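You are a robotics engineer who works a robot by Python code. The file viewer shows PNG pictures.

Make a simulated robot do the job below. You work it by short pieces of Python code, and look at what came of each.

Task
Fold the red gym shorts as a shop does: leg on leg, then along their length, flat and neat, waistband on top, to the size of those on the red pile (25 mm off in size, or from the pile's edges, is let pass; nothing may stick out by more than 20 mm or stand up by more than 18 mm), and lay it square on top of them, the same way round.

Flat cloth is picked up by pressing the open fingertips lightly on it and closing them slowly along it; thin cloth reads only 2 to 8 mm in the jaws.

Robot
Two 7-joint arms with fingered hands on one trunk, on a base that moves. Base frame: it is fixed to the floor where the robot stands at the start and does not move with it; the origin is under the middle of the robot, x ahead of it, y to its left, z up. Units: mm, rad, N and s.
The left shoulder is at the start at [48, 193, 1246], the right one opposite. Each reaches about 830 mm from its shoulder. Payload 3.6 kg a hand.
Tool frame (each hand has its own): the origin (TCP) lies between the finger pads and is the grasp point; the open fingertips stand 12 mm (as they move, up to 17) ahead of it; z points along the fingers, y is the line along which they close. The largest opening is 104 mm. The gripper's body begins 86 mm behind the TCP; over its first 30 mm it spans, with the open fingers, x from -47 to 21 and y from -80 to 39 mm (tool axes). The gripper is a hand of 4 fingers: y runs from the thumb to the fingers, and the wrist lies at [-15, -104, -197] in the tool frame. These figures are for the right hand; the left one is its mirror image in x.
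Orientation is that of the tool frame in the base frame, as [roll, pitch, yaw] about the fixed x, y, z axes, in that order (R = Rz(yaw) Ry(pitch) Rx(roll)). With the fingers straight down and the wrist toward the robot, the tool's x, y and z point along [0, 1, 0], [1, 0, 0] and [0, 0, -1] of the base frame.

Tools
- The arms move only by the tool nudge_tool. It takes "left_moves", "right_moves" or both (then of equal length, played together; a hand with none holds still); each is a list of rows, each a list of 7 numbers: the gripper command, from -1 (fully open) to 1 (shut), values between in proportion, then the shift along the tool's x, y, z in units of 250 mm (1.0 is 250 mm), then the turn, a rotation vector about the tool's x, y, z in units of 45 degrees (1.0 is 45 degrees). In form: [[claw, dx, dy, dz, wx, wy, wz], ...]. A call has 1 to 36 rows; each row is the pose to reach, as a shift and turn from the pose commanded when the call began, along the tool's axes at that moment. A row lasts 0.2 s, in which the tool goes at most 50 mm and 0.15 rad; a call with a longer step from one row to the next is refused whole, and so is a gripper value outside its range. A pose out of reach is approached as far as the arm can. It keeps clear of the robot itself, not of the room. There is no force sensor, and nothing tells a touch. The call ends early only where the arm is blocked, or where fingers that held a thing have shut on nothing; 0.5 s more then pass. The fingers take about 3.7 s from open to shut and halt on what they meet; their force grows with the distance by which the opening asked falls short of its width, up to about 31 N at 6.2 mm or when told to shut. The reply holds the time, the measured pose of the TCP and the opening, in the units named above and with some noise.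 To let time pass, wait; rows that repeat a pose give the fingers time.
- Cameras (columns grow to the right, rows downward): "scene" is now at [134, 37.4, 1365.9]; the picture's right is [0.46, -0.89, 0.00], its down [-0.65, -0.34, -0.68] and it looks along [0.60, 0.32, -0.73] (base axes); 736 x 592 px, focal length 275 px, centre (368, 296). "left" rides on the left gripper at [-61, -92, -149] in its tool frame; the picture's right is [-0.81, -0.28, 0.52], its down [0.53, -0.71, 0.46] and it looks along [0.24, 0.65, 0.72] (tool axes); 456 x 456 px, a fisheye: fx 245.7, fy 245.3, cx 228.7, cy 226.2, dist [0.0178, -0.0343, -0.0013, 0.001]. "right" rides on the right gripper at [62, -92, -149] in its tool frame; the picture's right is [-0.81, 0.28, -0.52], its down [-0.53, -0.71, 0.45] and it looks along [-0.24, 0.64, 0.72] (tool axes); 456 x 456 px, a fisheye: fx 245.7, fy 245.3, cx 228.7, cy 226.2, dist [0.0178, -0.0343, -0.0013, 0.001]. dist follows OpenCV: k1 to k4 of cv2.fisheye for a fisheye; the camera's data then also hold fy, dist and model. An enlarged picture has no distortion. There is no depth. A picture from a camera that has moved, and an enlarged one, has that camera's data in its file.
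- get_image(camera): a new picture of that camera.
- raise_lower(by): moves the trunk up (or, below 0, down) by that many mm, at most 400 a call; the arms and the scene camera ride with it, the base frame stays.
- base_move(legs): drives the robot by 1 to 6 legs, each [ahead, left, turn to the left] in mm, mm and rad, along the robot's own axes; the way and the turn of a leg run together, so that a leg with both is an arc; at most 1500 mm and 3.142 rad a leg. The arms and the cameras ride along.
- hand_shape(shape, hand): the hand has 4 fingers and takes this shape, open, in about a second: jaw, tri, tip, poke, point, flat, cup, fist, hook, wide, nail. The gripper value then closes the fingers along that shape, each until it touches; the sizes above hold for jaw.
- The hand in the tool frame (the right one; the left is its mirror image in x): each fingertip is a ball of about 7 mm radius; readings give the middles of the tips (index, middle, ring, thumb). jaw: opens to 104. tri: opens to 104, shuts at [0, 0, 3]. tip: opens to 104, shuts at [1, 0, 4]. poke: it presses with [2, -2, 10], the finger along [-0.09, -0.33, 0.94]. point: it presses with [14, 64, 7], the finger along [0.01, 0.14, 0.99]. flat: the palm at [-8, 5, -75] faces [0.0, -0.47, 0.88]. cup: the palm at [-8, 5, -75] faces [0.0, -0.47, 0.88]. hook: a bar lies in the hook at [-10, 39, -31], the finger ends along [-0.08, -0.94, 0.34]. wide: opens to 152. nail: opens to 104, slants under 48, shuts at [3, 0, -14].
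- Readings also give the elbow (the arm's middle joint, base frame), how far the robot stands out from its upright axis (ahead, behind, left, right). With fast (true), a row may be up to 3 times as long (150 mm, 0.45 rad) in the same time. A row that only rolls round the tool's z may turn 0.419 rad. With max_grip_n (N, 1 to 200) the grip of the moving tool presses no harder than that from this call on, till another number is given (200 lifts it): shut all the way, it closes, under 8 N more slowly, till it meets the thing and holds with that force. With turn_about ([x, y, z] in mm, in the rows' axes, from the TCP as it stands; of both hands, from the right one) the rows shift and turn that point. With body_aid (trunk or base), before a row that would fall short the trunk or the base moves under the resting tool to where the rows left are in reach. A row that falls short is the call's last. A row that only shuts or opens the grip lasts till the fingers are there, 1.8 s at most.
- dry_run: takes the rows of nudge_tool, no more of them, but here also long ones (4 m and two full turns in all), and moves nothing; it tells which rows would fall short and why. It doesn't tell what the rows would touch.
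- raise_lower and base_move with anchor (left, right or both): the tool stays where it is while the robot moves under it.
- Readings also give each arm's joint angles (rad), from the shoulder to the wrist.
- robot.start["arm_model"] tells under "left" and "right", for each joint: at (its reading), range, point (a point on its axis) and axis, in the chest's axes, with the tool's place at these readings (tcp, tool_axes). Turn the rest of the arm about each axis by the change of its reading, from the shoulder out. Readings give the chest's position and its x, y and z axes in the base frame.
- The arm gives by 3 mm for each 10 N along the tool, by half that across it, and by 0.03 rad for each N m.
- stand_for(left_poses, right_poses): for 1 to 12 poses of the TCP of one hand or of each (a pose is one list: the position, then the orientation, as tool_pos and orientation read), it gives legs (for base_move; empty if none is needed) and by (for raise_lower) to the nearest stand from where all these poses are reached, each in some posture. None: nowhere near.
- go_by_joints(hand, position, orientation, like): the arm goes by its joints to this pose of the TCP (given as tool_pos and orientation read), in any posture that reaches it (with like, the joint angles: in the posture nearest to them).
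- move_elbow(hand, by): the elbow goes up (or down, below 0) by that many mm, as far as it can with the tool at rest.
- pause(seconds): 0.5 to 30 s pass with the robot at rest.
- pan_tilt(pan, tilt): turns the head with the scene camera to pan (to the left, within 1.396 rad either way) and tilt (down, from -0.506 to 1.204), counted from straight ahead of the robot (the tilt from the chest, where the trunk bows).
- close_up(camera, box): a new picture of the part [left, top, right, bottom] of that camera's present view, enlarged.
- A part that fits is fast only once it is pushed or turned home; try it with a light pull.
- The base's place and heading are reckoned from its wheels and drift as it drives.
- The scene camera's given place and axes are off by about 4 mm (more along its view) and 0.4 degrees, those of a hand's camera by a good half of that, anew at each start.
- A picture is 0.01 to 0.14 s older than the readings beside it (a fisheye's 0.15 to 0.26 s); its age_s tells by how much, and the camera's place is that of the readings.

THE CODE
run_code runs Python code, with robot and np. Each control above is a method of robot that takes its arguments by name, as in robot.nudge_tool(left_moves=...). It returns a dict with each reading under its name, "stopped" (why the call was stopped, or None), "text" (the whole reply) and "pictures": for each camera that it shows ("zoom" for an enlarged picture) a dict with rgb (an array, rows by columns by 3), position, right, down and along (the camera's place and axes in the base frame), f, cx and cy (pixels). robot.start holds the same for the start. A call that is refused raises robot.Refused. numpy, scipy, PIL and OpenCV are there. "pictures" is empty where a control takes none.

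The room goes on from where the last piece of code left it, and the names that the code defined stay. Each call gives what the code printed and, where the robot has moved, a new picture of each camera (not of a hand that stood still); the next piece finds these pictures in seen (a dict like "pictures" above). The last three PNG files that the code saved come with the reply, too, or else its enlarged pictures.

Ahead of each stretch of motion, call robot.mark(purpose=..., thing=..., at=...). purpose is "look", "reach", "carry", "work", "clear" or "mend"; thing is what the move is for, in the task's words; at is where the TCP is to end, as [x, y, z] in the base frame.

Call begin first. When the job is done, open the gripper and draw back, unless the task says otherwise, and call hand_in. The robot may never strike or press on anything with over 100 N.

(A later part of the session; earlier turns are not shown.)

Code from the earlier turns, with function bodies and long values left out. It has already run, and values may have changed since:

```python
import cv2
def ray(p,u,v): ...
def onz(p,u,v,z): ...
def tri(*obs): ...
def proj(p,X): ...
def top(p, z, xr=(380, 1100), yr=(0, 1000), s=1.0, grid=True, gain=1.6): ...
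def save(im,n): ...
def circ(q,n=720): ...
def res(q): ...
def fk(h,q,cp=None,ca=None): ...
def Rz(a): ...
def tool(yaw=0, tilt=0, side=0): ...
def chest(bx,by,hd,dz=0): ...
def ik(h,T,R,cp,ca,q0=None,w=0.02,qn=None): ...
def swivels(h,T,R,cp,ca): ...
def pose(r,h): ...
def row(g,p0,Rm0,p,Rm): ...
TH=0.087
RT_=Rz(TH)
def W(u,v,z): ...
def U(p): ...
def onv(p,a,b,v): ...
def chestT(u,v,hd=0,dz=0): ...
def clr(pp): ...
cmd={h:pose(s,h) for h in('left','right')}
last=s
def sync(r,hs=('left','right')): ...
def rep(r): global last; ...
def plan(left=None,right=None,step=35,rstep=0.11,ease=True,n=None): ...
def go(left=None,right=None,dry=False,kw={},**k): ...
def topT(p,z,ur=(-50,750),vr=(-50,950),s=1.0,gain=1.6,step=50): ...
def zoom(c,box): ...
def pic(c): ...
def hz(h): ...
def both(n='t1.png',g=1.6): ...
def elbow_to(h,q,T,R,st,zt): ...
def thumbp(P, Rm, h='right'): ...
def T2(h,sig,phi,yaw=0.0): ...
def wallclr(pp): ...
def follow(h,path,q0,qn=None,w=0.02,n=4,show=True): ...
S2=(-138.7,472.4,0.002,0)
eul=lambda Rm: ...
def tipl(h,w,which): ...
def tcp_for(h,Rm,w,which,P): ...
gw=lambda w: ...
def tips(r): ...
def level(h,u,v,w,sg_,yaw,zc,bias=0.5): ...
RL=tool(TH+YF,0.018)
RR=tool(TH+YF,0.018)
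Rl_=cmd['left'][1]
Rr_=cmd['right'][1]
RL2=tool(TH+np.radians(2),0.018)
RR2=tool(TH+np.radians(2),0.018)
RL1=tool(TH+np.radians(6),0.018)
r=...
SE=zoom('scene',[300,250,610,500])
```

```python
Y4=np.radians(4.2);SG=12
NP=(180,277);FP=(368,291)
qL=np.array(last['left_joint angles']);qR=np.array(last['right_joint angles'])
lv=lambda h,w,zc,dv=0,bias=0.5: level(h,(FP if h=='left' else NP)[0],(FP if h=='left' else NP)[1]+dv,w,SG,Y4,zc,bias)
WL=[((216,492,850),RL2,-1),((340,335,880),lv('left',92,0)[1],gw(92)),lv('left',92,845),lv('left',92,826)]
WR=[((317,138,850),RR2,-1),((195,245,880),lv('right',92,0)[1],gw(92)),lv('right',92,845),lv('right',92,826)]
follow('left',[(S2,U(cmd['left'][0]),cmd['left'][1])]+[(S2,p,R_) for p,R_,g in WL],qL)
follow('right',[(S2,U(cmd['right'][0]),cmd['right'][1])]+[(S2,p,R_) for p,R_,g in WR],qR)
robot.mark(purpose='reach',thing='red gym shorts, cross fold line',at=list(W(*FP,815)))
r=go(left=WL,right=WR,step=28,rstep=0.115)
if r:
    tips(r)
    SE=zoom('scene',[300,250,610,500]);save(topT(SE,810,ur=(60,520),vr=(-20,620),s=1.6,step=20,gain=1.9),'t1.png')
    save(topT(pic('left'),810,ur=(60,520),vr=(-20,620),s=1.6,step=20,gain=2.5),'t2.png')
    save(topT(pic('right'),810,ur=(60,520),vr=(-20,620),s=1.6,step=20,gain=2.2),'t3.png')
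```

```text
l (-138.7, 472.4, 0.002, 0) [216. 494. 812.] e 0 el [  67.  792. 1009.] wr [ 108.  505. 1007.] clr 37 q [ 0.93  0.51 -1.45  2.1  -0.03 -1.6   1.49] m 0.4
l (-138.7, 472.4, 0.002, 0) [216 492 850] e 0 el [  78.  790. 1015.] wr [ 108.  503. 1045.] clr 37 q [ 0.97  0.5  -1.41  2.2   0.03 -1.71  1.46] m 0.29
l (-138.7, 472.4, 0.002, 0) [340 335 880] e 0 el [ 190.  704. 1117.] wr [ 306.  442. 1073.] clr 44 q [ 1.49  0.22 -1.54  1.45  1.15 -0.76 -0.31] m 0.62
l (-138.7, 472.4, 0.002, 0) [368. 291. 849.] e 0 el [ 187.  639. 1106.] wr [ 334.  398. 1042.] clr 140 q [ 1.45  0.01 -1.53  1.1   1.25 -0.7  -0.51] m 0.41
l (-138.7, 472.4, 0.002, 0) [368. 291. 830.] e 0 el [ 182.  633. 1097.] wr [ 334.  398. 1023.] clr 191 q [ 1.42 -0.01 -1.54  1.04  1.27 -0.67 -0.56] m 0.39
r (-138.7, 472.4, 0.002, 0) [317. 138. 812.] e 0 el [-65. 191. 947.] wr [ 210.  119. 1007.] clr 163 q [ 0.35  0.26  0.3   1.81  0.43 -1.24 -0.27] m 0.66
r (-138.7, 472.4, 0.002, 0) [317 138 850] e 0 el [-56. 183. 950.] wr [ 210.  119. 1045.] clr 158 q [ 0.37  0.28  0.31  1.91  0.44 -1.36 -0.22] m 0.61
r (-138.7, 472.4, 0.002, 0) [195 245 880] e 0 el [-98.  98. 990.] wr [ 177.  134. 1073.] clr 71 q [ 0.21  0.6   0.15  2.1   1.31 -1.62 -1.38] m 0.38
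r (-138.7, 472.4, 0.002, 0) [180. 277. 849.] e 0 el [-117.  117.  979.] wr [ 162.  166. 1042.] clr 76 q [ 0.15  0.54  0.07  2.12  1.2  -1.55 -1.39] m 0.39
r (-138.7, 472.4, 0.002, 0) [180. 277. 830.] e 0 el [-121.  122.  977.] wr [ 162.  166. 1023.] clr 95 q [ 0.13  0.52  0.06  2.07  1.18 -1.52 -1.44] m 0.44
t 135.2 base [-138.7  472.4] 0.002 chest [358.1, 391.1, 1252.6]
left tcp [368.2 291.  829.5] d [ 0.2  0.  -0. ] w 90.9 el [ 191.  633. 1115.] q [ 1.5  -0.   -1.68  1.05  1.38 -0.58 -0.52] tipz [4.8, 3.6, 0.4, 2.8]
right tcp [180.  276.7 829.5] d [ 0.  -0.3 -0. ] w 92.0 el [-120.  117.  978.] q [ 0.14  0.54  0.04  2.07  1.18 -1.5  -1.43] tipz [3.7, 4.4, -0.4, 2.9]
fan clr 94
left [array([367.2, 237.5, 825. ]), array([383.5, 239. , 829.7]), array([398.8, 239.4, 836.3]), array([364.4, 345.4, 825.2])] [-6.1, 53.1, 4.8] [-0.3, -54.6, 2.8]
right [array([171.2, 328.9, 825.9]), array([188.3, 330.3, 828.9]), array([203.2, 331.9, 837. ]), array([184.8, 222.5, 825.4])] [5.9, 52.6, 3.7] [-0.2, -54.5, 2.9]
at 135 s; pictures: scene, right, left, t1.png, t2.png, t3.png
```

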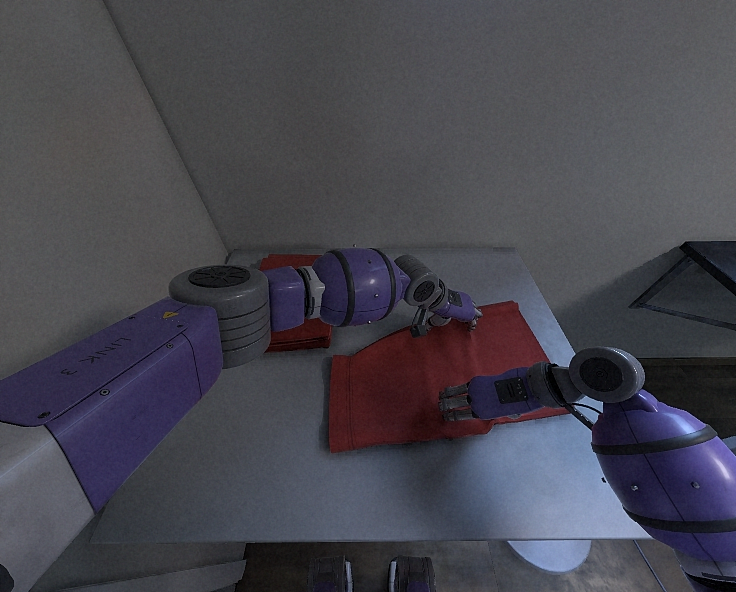

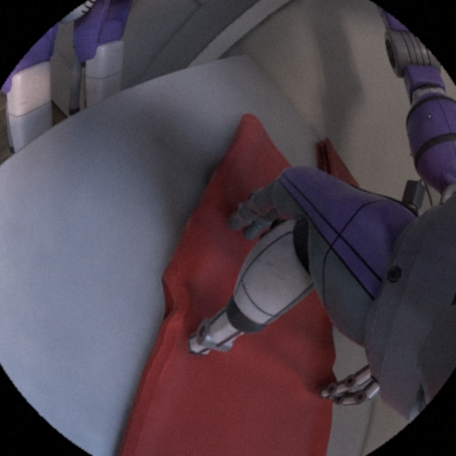

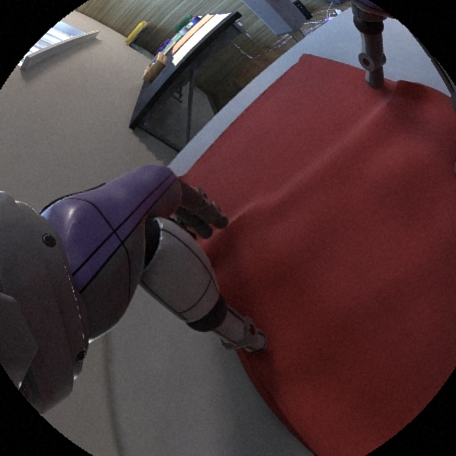

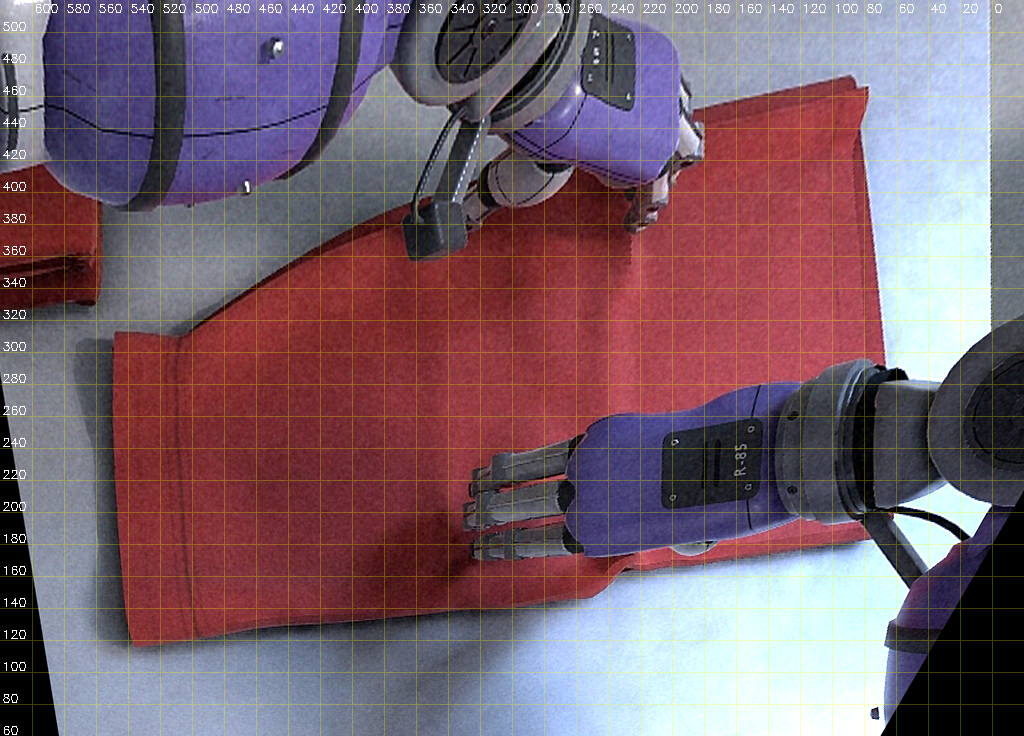

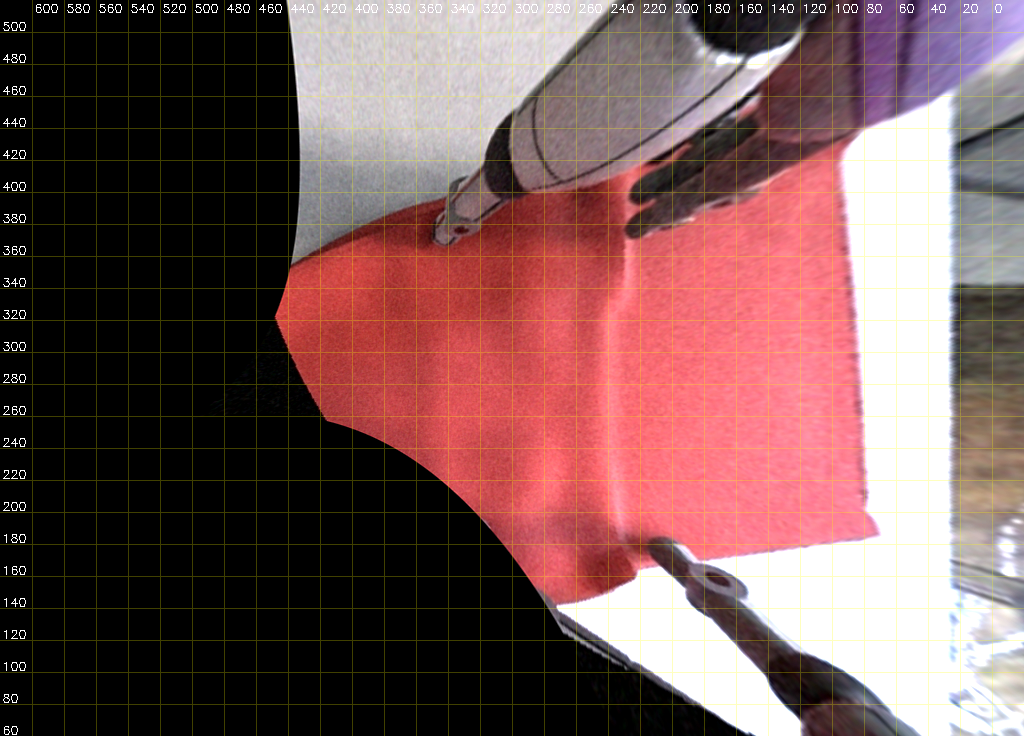

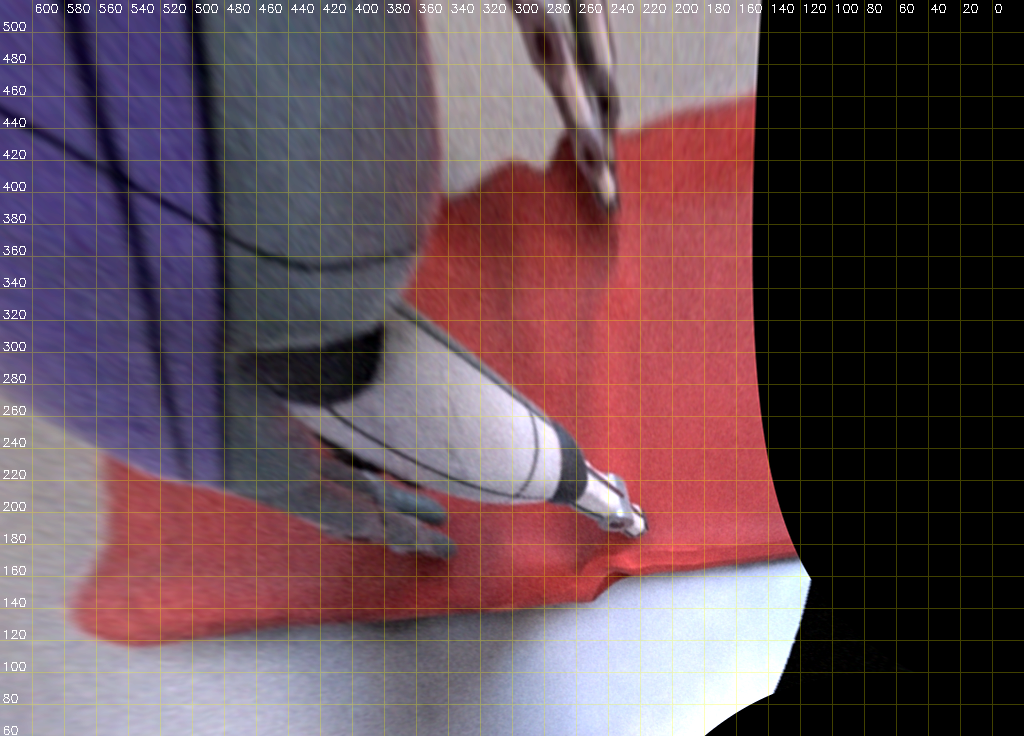

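```python
robot.mark(purpose='work',thing='red gym shorts, fold along their length',at=list(W(*FP,812)))
r=go(left=[lv('left',92,807.5,bias=0.8)],right=[lv('right',92,807.5,bias=0.8)],step=7,ease=False);tips(r)
SE0=zoom('scene',[300,250,610,500])
r=go(left=[lv('left',w,807.5,bias=0.8) for w in (76,58)],right=[lv('right',w,807.5,bias=0.8) for w in (76,58)],ease=False,n=8);tips(r)
SE=zoom('scene',[300,250,610,500])
save(topT(SE0,810,ur=(60,520),vr=(-20,620),s=1.6,step=20,gain=1.9),'t1.png');save(topT(SE,810,ur=(60,520),vr=(-20,620),s=1.6,step=20,gain=1.9),'t2.png')
```

```text
t 136.3 base [-138.8  472.4] 0.002 chest [356.9, 391.5, 1252.8]
left tcp [368.  290.3 814.5] d [ 0.1 -0.7  3.5] w 92.0 el [ 185.  625. 1106.] q [ 1.47 -0.03 -1.68  0.99  1.39 -0.56 -0.57] tipz [4.8, 3.6, 0.4, 3.0]
right tcp [179.8 277.1 814.1] d [-0.3  0.1  3.1] w 91.1 el [-123.  120.  977.] q [ 0.13  0.53  0.02  2.03  1.17 -1.47 -1.47] tipz [3.7, 4.4, -0.4, 1.7]
fan clr 99
left [array([367.1, 236.9, 810. ]), array([383.4, 238.3, 814.8]), array([398.6, 238.7, 821.4]), array([365.8, 344.9, 810.3])] [-6.1, 53.1, 4.8] [1.3, -54.7, 3.0]
right [array([171. , 329.3, 810.6]), array([188.1, 330.7, 813.6]), array([203. , 332.3, 821.8]), array([184.5, 221.1, 811. ])] [5.9, 52.6, 3.7] [-0.3, -56.3, 1.7]
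t 138.5 base [-138.7  472.4] 0.002 chest [357.5, 391.5, 1252.5]
left tcp [368.5 289.4 815.6] d [ 0.7 -1.6  4.2] w 68.3 el [ 185.  628. 1104.] q [ 1.46 -0.02 -1.66  1.    1.4  -0.55 -0.59] tipz [2.9, 4.5, -0.1, 2.3]
right tcp [180.5 277.5 814.5] d [0.4 0.5 3.1] w 69.7 el [-123.  120.  977.] q [ 0.14  0.53  0.02  2.02  1.18 -1.47 -1.48] tipz [4.2, 4.0, 0.4, 1.5]
fan clr 98
left [array([365.8, 245.7, 813.4]), array([382.4, 253.7, 815.1]), array([398.7, 255.8, 823.3]), array([366.3, 336.7, 811.3])] [-6.7, 43.2, 2.9] [0.9, -47.5, 2.3]
right [array([172.6, 320.4, 810.8]), array([189. , 314.4, 814.2]), array([204.8, 315.3, 821.4]), array([187.4, 228.9, 811.8])] [5.8, 43.2, 4.2] [-3.1, -49.0, 1.5]
at 139 s; pictures: scene, right, left, t1.png, t2.png
```

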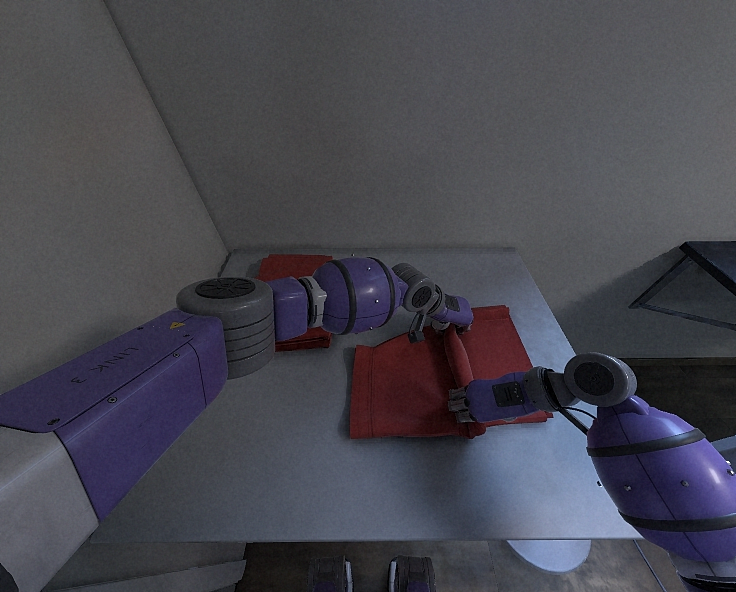

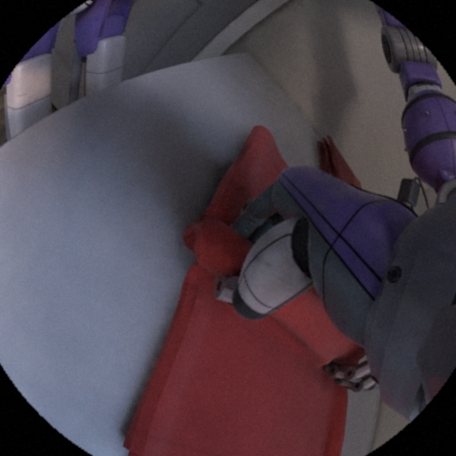

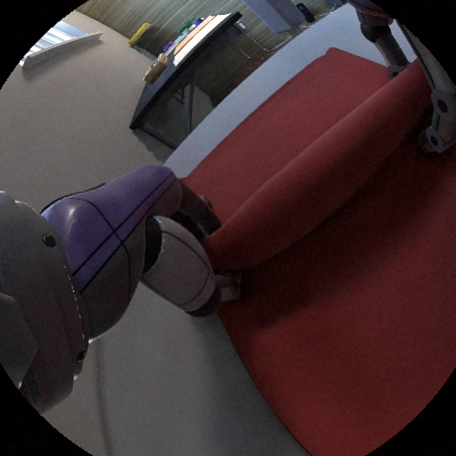

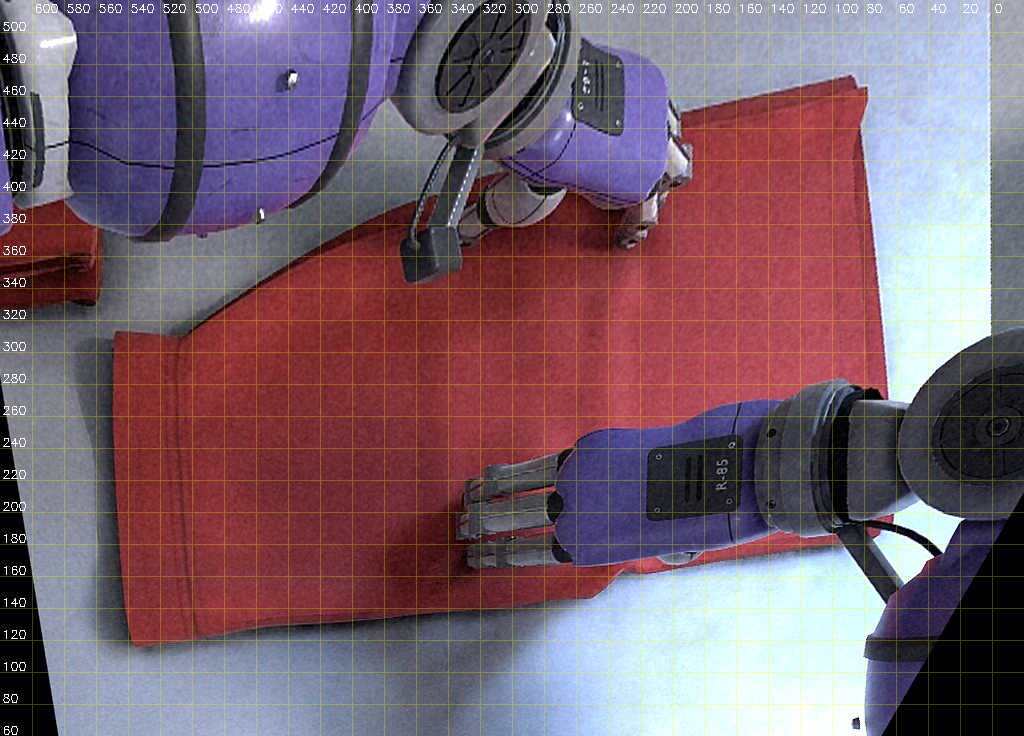

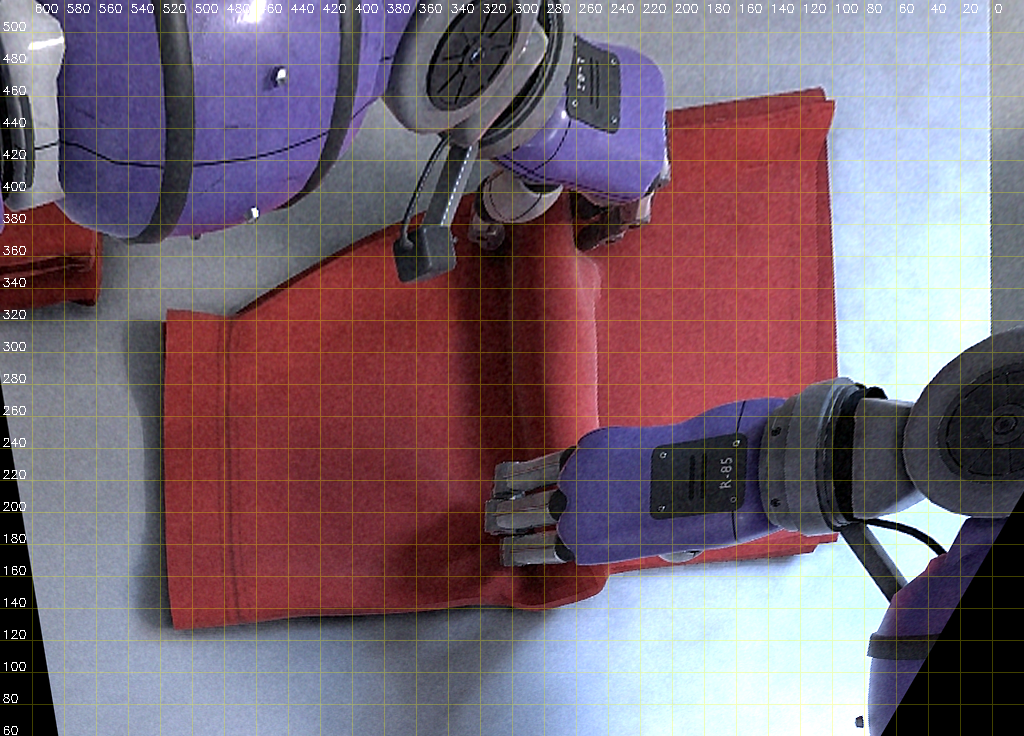

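```python
g_=robot.get_image(camera='scene');print(g_.keys());print(g_['text'][:900])
both('t2.png',2.0)
```

```text
dict_keys(['stopped', 'text', 'taken', 'pictures'])
taken
at 140 s; pictures: t2.png
```

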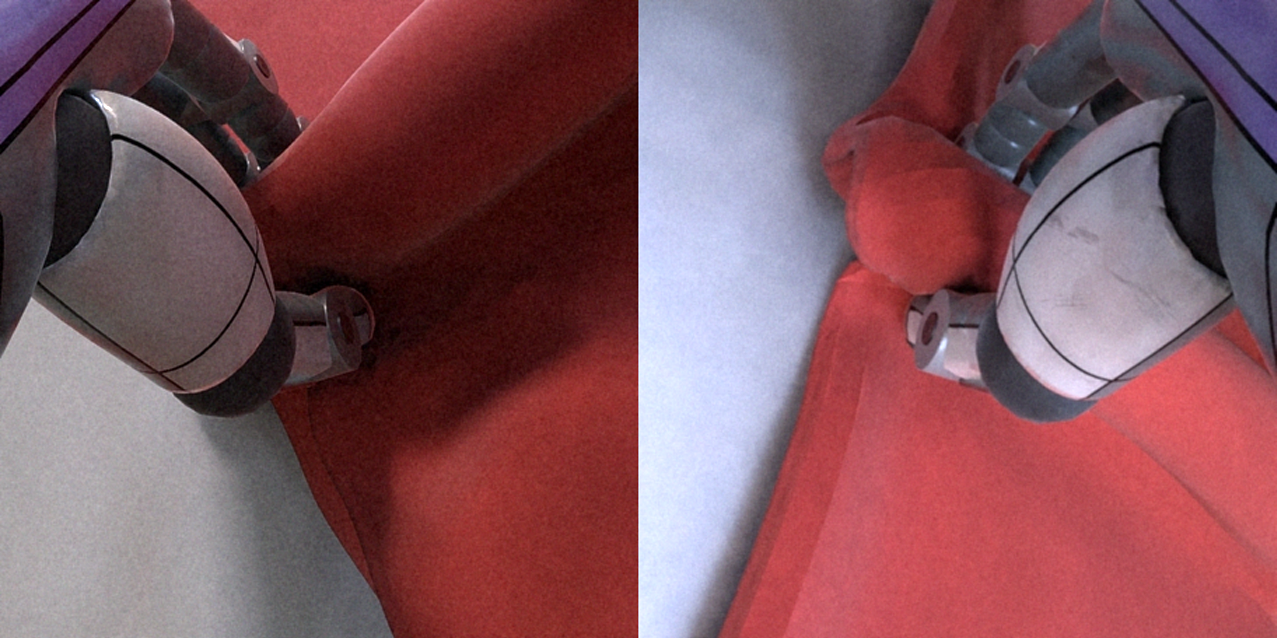

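```python
r=robot.pause(seconds=0.5);rep(r);tips(r)
SE=zoom('scene',[300,250,610,500]);save(topT(SE,810,ur=(60,520),vr=(-20,620),s=1.6,step=20,gain=1.9),'t2.png')
```

```text
t 140.6 base [-138.7  472.4] 0.002 chest [357.2, 391.6, 1252.6]
left tcp [367.8 289.3 815.7] d [-0.  -1.7  4.3] w 19.1 el [ 185.  629. 1103.] q [ 1.46 -0.01 -1.66  1.    1.4  -0.55 -0.6 ] tipz [3.4, 3.7, 1.1, 1.8]
right tcp [180.4 278.  814.8] d [0.3 1.  3.4] w 17.0 el [-123.  120.  977.] q [ 0.14  0.53  0.03  2.02  1.19 -1.47 -1.48] tipz [4.3, 4.3, 0.4, 1.4]
fan clr 99
left [array([364.3, 272.9, 812.1]), array([379.7, 277. , 815. ]), array([396.2, 282.9, 821. ]), array([367.6, 305.9, 813.2])] [-5.6, 15.9, 3.4] [0.6, -16.7, 1.8]
right [array([174.2, 292.3, 810. ]), array([191.5, 290. , 813.5]), array([206.8, 289. , 820.7]), array([181.2, 263.5, 812.6])] [6.2, 14.5, 4.3] [0.6, -14.6, 1.4]
at 141 s; pictures: scene, right, left, t2.png
```

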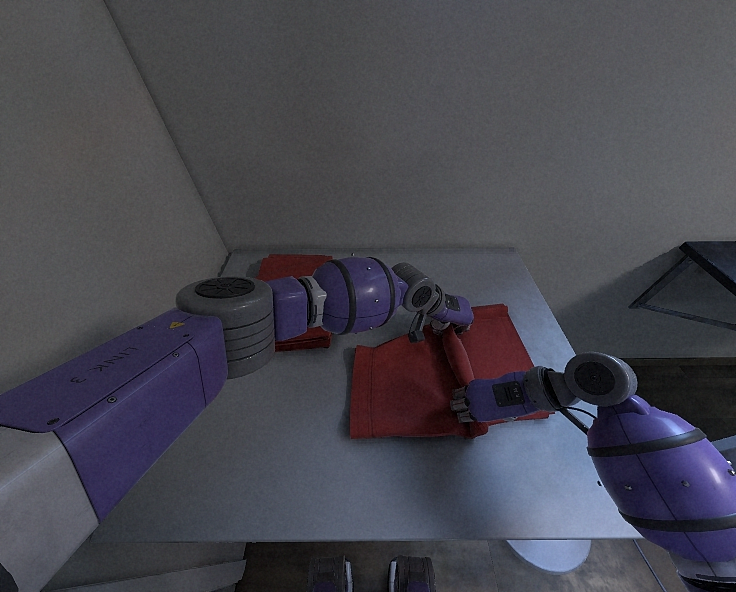

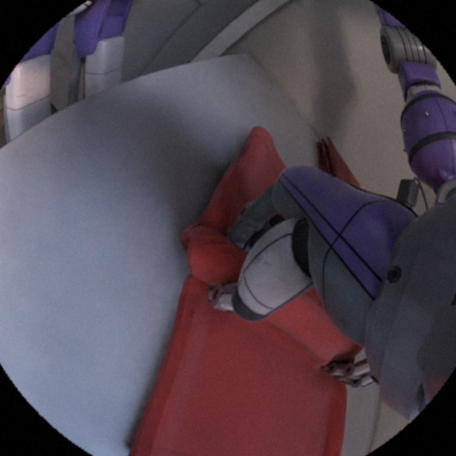

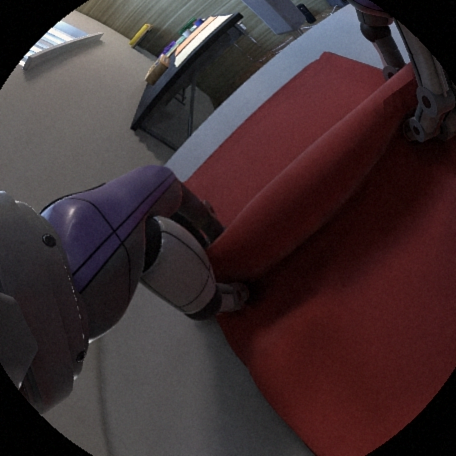

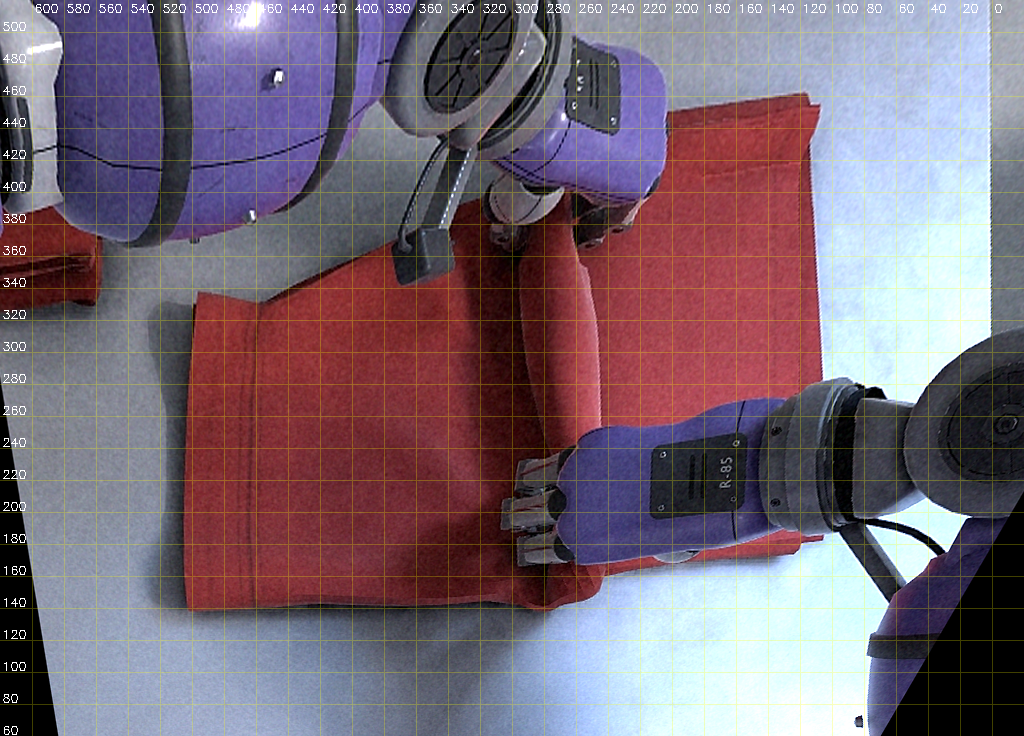

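```python
b=zoom('left',[180,120,456,440]);a=zoom('right',[130,110,330,330]);c=zoom('scene',[370,290,490,400])
save(np.clip(cv2.resize(np.hstack([b['rgb'],a['rgb']]),None,fx=1.6,fy=1.6,interpolation=cv2.INTER_CUBIC)*2.3,0,255).astype('u1'),'t1.png')
save(np.clip(c['rgb']*2.6,0,255).astype('u1'),'t2.png')
save(topT(pic('left'),808,ur=(100,480),vr=(60,520),s=2,step=20,gain=2.8),'t3.png')
```

```text
at 141 s; pictures: t1.png, t2.png, t3.png
```

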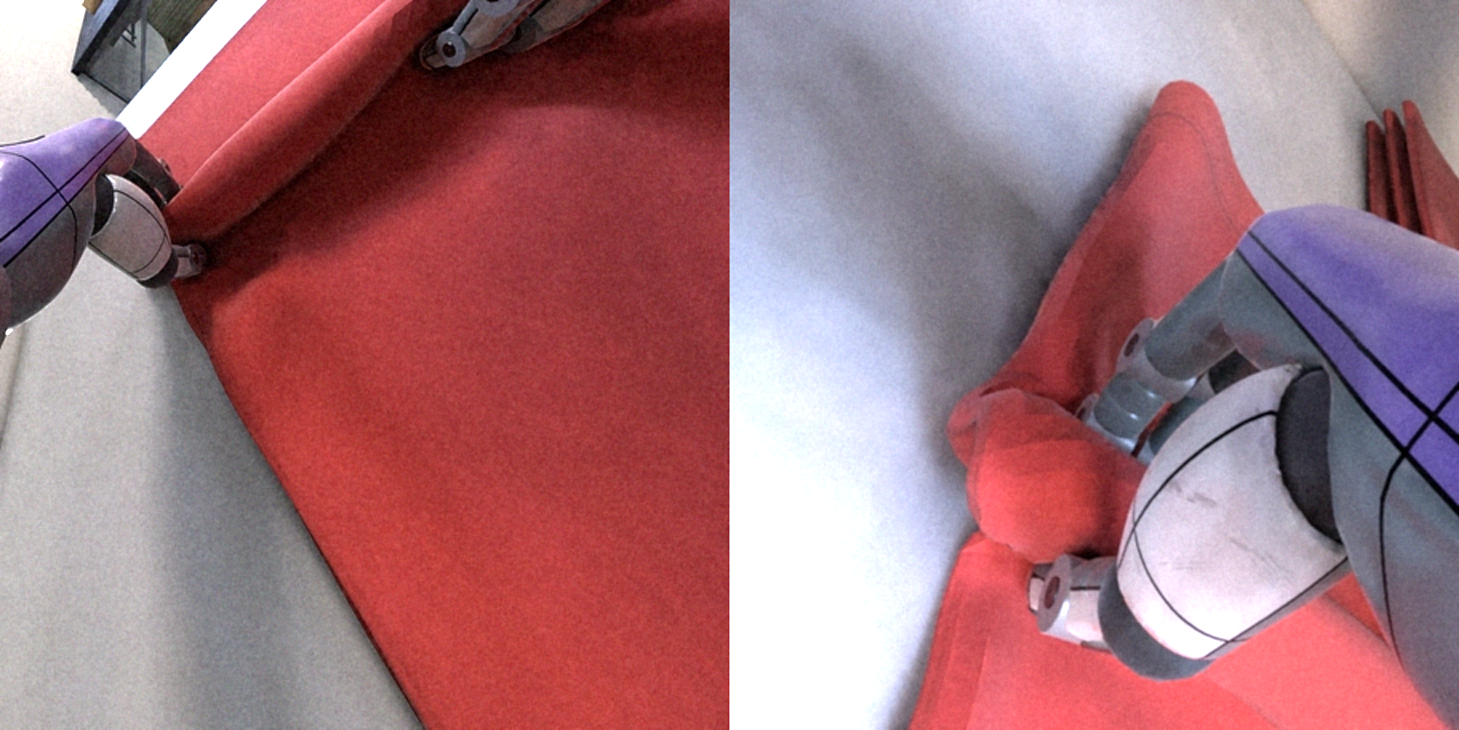

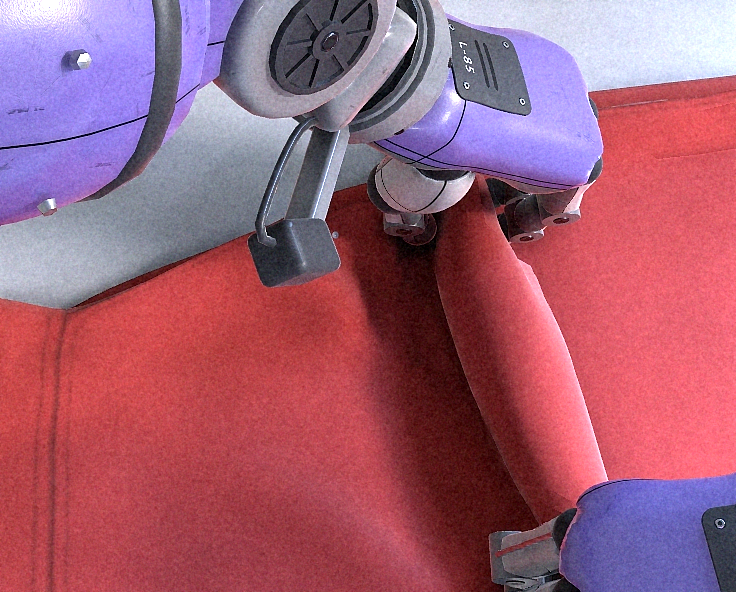

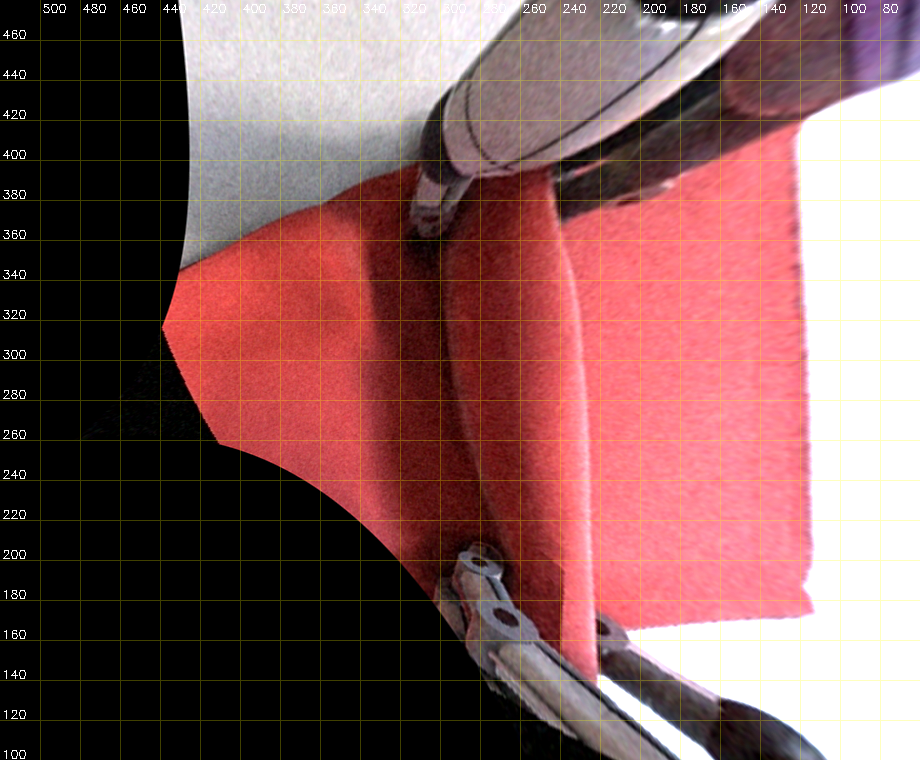

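```python
pl=U(cmd['left'][0])+[0,0,2];pr=U(cmd['right'][0])+[0,0,2]
r=go(left=[(tuple(pl),cmd['left'][1],1)],right=[(tuple(pr),cmd['right'][1],1)],ease=False,n=7);tips(r)
SE=zoom('scene',[300,250,610,500]);save(topT(SE,810,ur=(60,520),vr=(-20,620),s=1.6,step=20,gain=1.9),'t2.png')
```

```text
t 145.7 base [-138.8  472.4] 0.002 chest [357.3, 391.5, 1252.5]
left tcp [367.5 291.4 815.5] d [-0.5  0.3  2.1] w 11.5 el [ 186.  631. 1104.] q [ 1.46 -0.01 -1.66  1.01  1.4  -0.55 -0.59] tipz [3.1, 3.5, 1.1, -1.3]
right tcp [180.  277.2 815.3] d [-0.1  0.2  1.9] w 11.3 el [-123.  119.  977.] q [ 0.14  0.53  0.03  2.02  1.2  -1.47 -1.48] tipz [2.7, 4.4, 1.1, 0.4]
fan clr 98
left [array([369.2, 276.5, 813.2]), array([380.8, 280.3, 815.2]), array([396.4, 283.4, 820.8]), array([365.5, 297.6, 816.2])] [-0.1, 14.8, 3.1] [-1.3, -6.3, -1.3]
right [array([176.4, 291.3, 812.7]), array([191.4, 290.9, 814.1]), array([206.9, 289.9, 820.6]), array([180.7, 271.7, 814.7])] [3.2, 14.2, 2.7] [-0.2, -5.6, 0.4]
at 147 s; pictures: scene, right, left, t2.png
```

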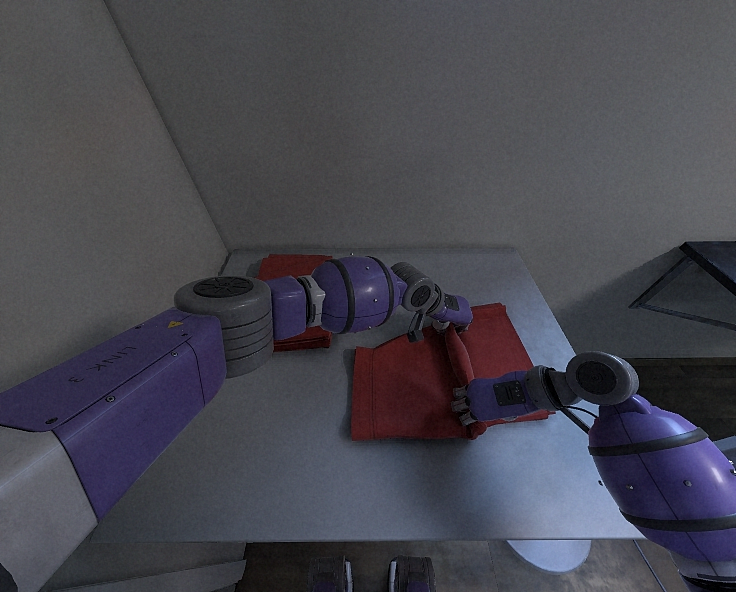

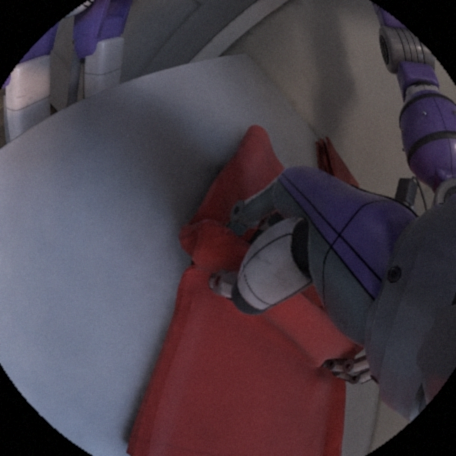

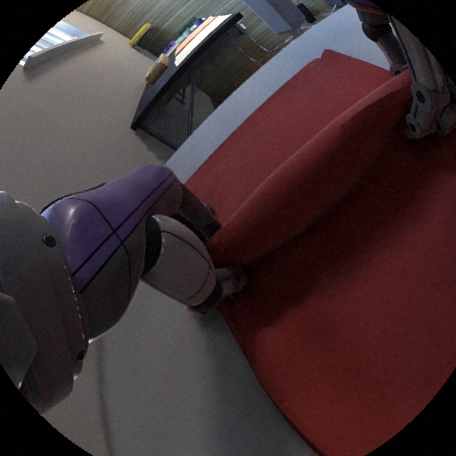

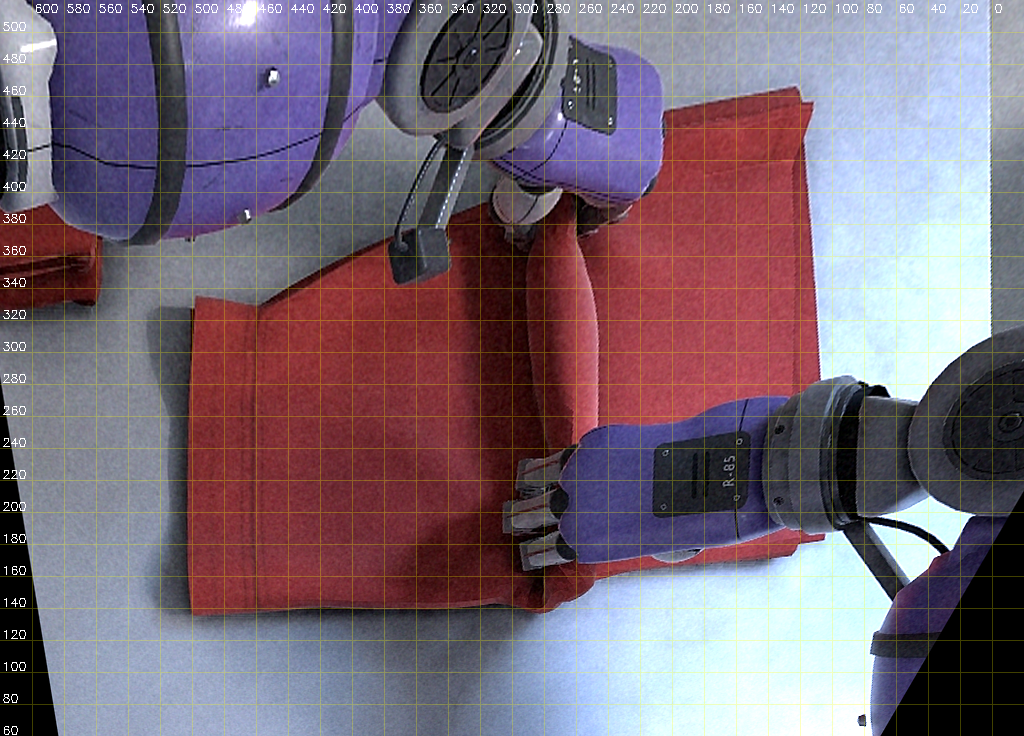

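```python
PC=np.array([0,4.3,1.5]);SEP=188.3
def pair(u,v,z,sg_,ph,yaw=Y4,phl=None,dzf=0):
    out=[]
    for h,off in(('left',SEP),('right',0)):
        Rm=T2(h,sg_,ph if(h=='right' or phl is None) else phl,yaw)
        c=np.array([u+off*np.cos(yaw),v+off*np.sin(yaw),z+(dzf if h=='left' else 0)])
        out.append((tuple(c-RT_.T@Rm@PC),Rm,1))
    return out
for h in('left','right'):
    p,Rm=pose(last,h);print(h,U(p+Rm@PC))
qL=np.array(last['left_joint angles']);qR=np.array(last['right_joint angles'])
WP=[pair(192,292,950,18,6,np.radians(2.5)),pair(240,370,1075,27,22,np.radians(3.5)),pair(320,560,1098,36,36),pair(352,805,1095,36,48),pair(356,765,1025,36,48),pair(366,604,875,38,42,phl=48)]
follow('right',[(S2,U(cmd['right'][0]),cmd['right'][1])]+[(S2,w[1][0],w[1][1]) for w in WP],qR);print()
q=follow('left',[(S2,U(cmd['left'][0]),cmd['left'][1])]+[(S2,w[0][0],w[0][1]) for w in WP[:3]],qL)
for dz in (0,-70,-110):
    z0=fk('left',q,*chestT(*S2))[2][3,2]
    q2=elbow_to('left',q,WP[2][0][0],WP[2][0][1],S2,z0+dz) if dz else q
    follow('left',[(S2,w[0][0],w[0][1]) for w in WP[2:]],q2);print()
```

```text
left [368.1 287.  814.3]
right [180.  281.6 814. ]
r (-138.7, 472.4, 0.002, 0) [180. 277. 813.] e 0 el [-123.  120.  978.] wr [ 162.  162. 1004.] clr 98 q [ 0.12  0.53  0.04  2.02  1.2  -1.46 -1.49] m 0.49
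r (-138.7, 472.4, 0.002, 0) [192. 288. 951.] e 0 el [-94.  98. 990.] wr [ 150.  162. 1131.] clr 70 q [ 0.23  0.6   0.19  2.33  1.38 -1.59 -1.17] m 0.19
r (-138.7, 472.4, 0.002, 0) [ 240.  365. 1075.] e 0 el [ -3. 130. 985.] wr [ 174.  196. 1205.] clr 74 q [ 0.57  0.49  0.11  2.37  1.47 -1.53 -0.9 ] m 0.14
r (-138.7, 472.4, 0.002, 0) [ 319.  556. 1096.] e 0 el [ 48. 273. 966.] wr [ 229.  365. 1171.] clr 153 q [ 0.72  0.05 -0.34  2.14  0.95 -1.19 -0.92] m 0.38
r (-138.7, 472.4, 0.002, 0) [ 351.  801. 1093.] e 0 el [  74.  410. 1015.] wr [ 262.  599. 1128.] clr 277 q [ 0.89 -0.37 -0.68  1.43  0.76 -0.59 -0.98] m 0.03
r (-138.7, 472.4, 0.002, 0) [ 355.  761. 1023.] e 0 el [ 68. 360. 989.] wr [ 266.  559. 1058.] clr 291 q [ 0.83 -0.2  -0.74  1.43  1.05 -0.47 -1.19] m 0.2
r (-138.7, 472.4, 0.002, 0) [365. 600. 873.] e 0 el [ 16. 268. 952.] wr [270. 405. 926.] clr 248 q [ 0.62  0.08 -0.54  1.39  1.66 -0.62 -1.94] m 0.49

l (-138.7, 472.4, 0.002, 0) [368. 291. 813.] e 0 el [ 184.  630. 1103.] wr [ 334.  402. 1004.] clr 200 q [ 1.45 -0.02 -1.67  0.99  1.4  -0.55 -0.6 ] m 0.38
l (-138.7, 472.4, 0.002, 0) [379. 304. 952.] e 0 el [ 216.  649. 1195.] wr [ 329.  386. 1154.] clr 180 q [ 1.77  0.04 -1.66  1.3   1.3  -0.84 -0.32] m 0.44
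l (-138.7, 472.4, 0.002, 0) [ 427.  385. 1078.] e 0 el [ 219.  667. 1285.] wr [ 349.  409. 1286.] clr 162 q [ 2.05  0.1  -1.63  1.31  1.42 -1.16 -0.48] m 0.5
l (-138.7, 472.4, 0.002, 0) [ 507.  576. 1102.] e 0 el [ 201.  761. 1297.] wr [ 404.  554. 1299.] clr 68 q [ 2.11  0.4  -1.7   1.31  1.39 -1.2  -0.92] m 0.81
l (-138.7, 472.4, 0.002, 0) [ 507.  576. 1102.] e 0 el [ 201.  761. 1297.] wr [ 404.  554. 1299.] clr 68 q [ 2.11  0.4  -1.7   1.31  1.39 -1.2  -0.92] m 0.81
l (-138.7, 472.4, 0.002, 0) [ 539.  821. 1099.] e 0 el [ 162.  842. 1286.] wr [ 439.  758. 1289.] clr -13 q [ 2.1   0.69 -1.76  1.1   1.41 -1.17 -1.47] m 0.81
l (-138.7, 472.4, 0.002, 0) [ 543.  781. 1029.] e 0 el [ 177.  824. 1257.] wr [ 443.  718. 1219.] clr -10 q [ 1.99  0.63 -1.8   1.12  1.33 -1.07 -1.33] m 0.77
l (-138.7, 472.4, 0.002, 0) [553. 620. 879.] e 0 el [ 211.  690. 1171.] wr [ 447.  559. 1067.] clr 27 q [ 1.7   0.17 -1.86  0.77  1.17 -0.88 -1.09] m 0.57

l (-138.7, 472.4, 0.002, 0) [ 507.  576. 1102.] e 0 el [ 207.  754. 1227.] wr [ 404.  554. 1299.] clr 75 q [ 1.83  0.38 -1.23  1.31  1.07 -1.46 -1.01] m 0.55
l (-138.7, 472.4, 0.002, 0) [ 539.  821. 1099.] e 0 el [ 167.  840. 1234.] wr [ 439.  758. 1289.] clr -10 q [ 1.84  0.68 -1.25  1.1   1.1  -1.38 -1.54] m 0.63
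l (-138.7, 472.4, 0.002, 0) [ 543.  781. 1029.] e 0 el [ 174.  823. 1202.] wr [ 443.  718. 1219.] clr -8 q [ 1.73  0.62 -1.29  1.12  1.03 -1.28 -1.43] m 0.73
l (-138.7, 472.4, 0.002, 0) [553. 620. 879.] e 0 el [ 199.  692. 1134.] wr [ 447.  559. 1067.] clr 28 q [ 1.54  0.18 -1.4   0.77  0.81 -1.03 -1.21] m 0.58

l (-138.7, 472.4, 0.002, 0) [ 507.  576. 1102.] e 0 el [ 207.  735. 1187.] wr [ 404.  554. 1299.] clr 94 q [ 1.67  0.3  -0.95  1.31  0.85 -1.61 -1.11] m 0.4
l (-138.7, 472.4, 0.002, 0) [ 539.  821. 1099.] e 0 el [ 172.  827. 1203.] wr [ 439.  758. 1289.] clr 2 q [ 1.69  0.62 -0.94  1.1   0.89 -1.5  -1.62] m 0.51
l (-138.7, 472.4, 0.002, 0) [ 543.  781. 1029.] e 0 el [ 174.  810. 1169.] wr [ 443.  718. 1219.] clr 5 q [ 1.58  0.56 -0.98  1.12  0.83 -1.39 -1.52] m 0.61
l (-138.7, 472.4, 0.002, 0) [553. 620. 879.] e 0 el [ 190.  685. 1113.] wr [ 447.  559. 1067.] clr 40 q [ 1.44  0.15 -1.12  0.77  0.6  -1.1  -1.3 ] m 0.55
at 147 s; pictures: none, as the robot has not moved
```

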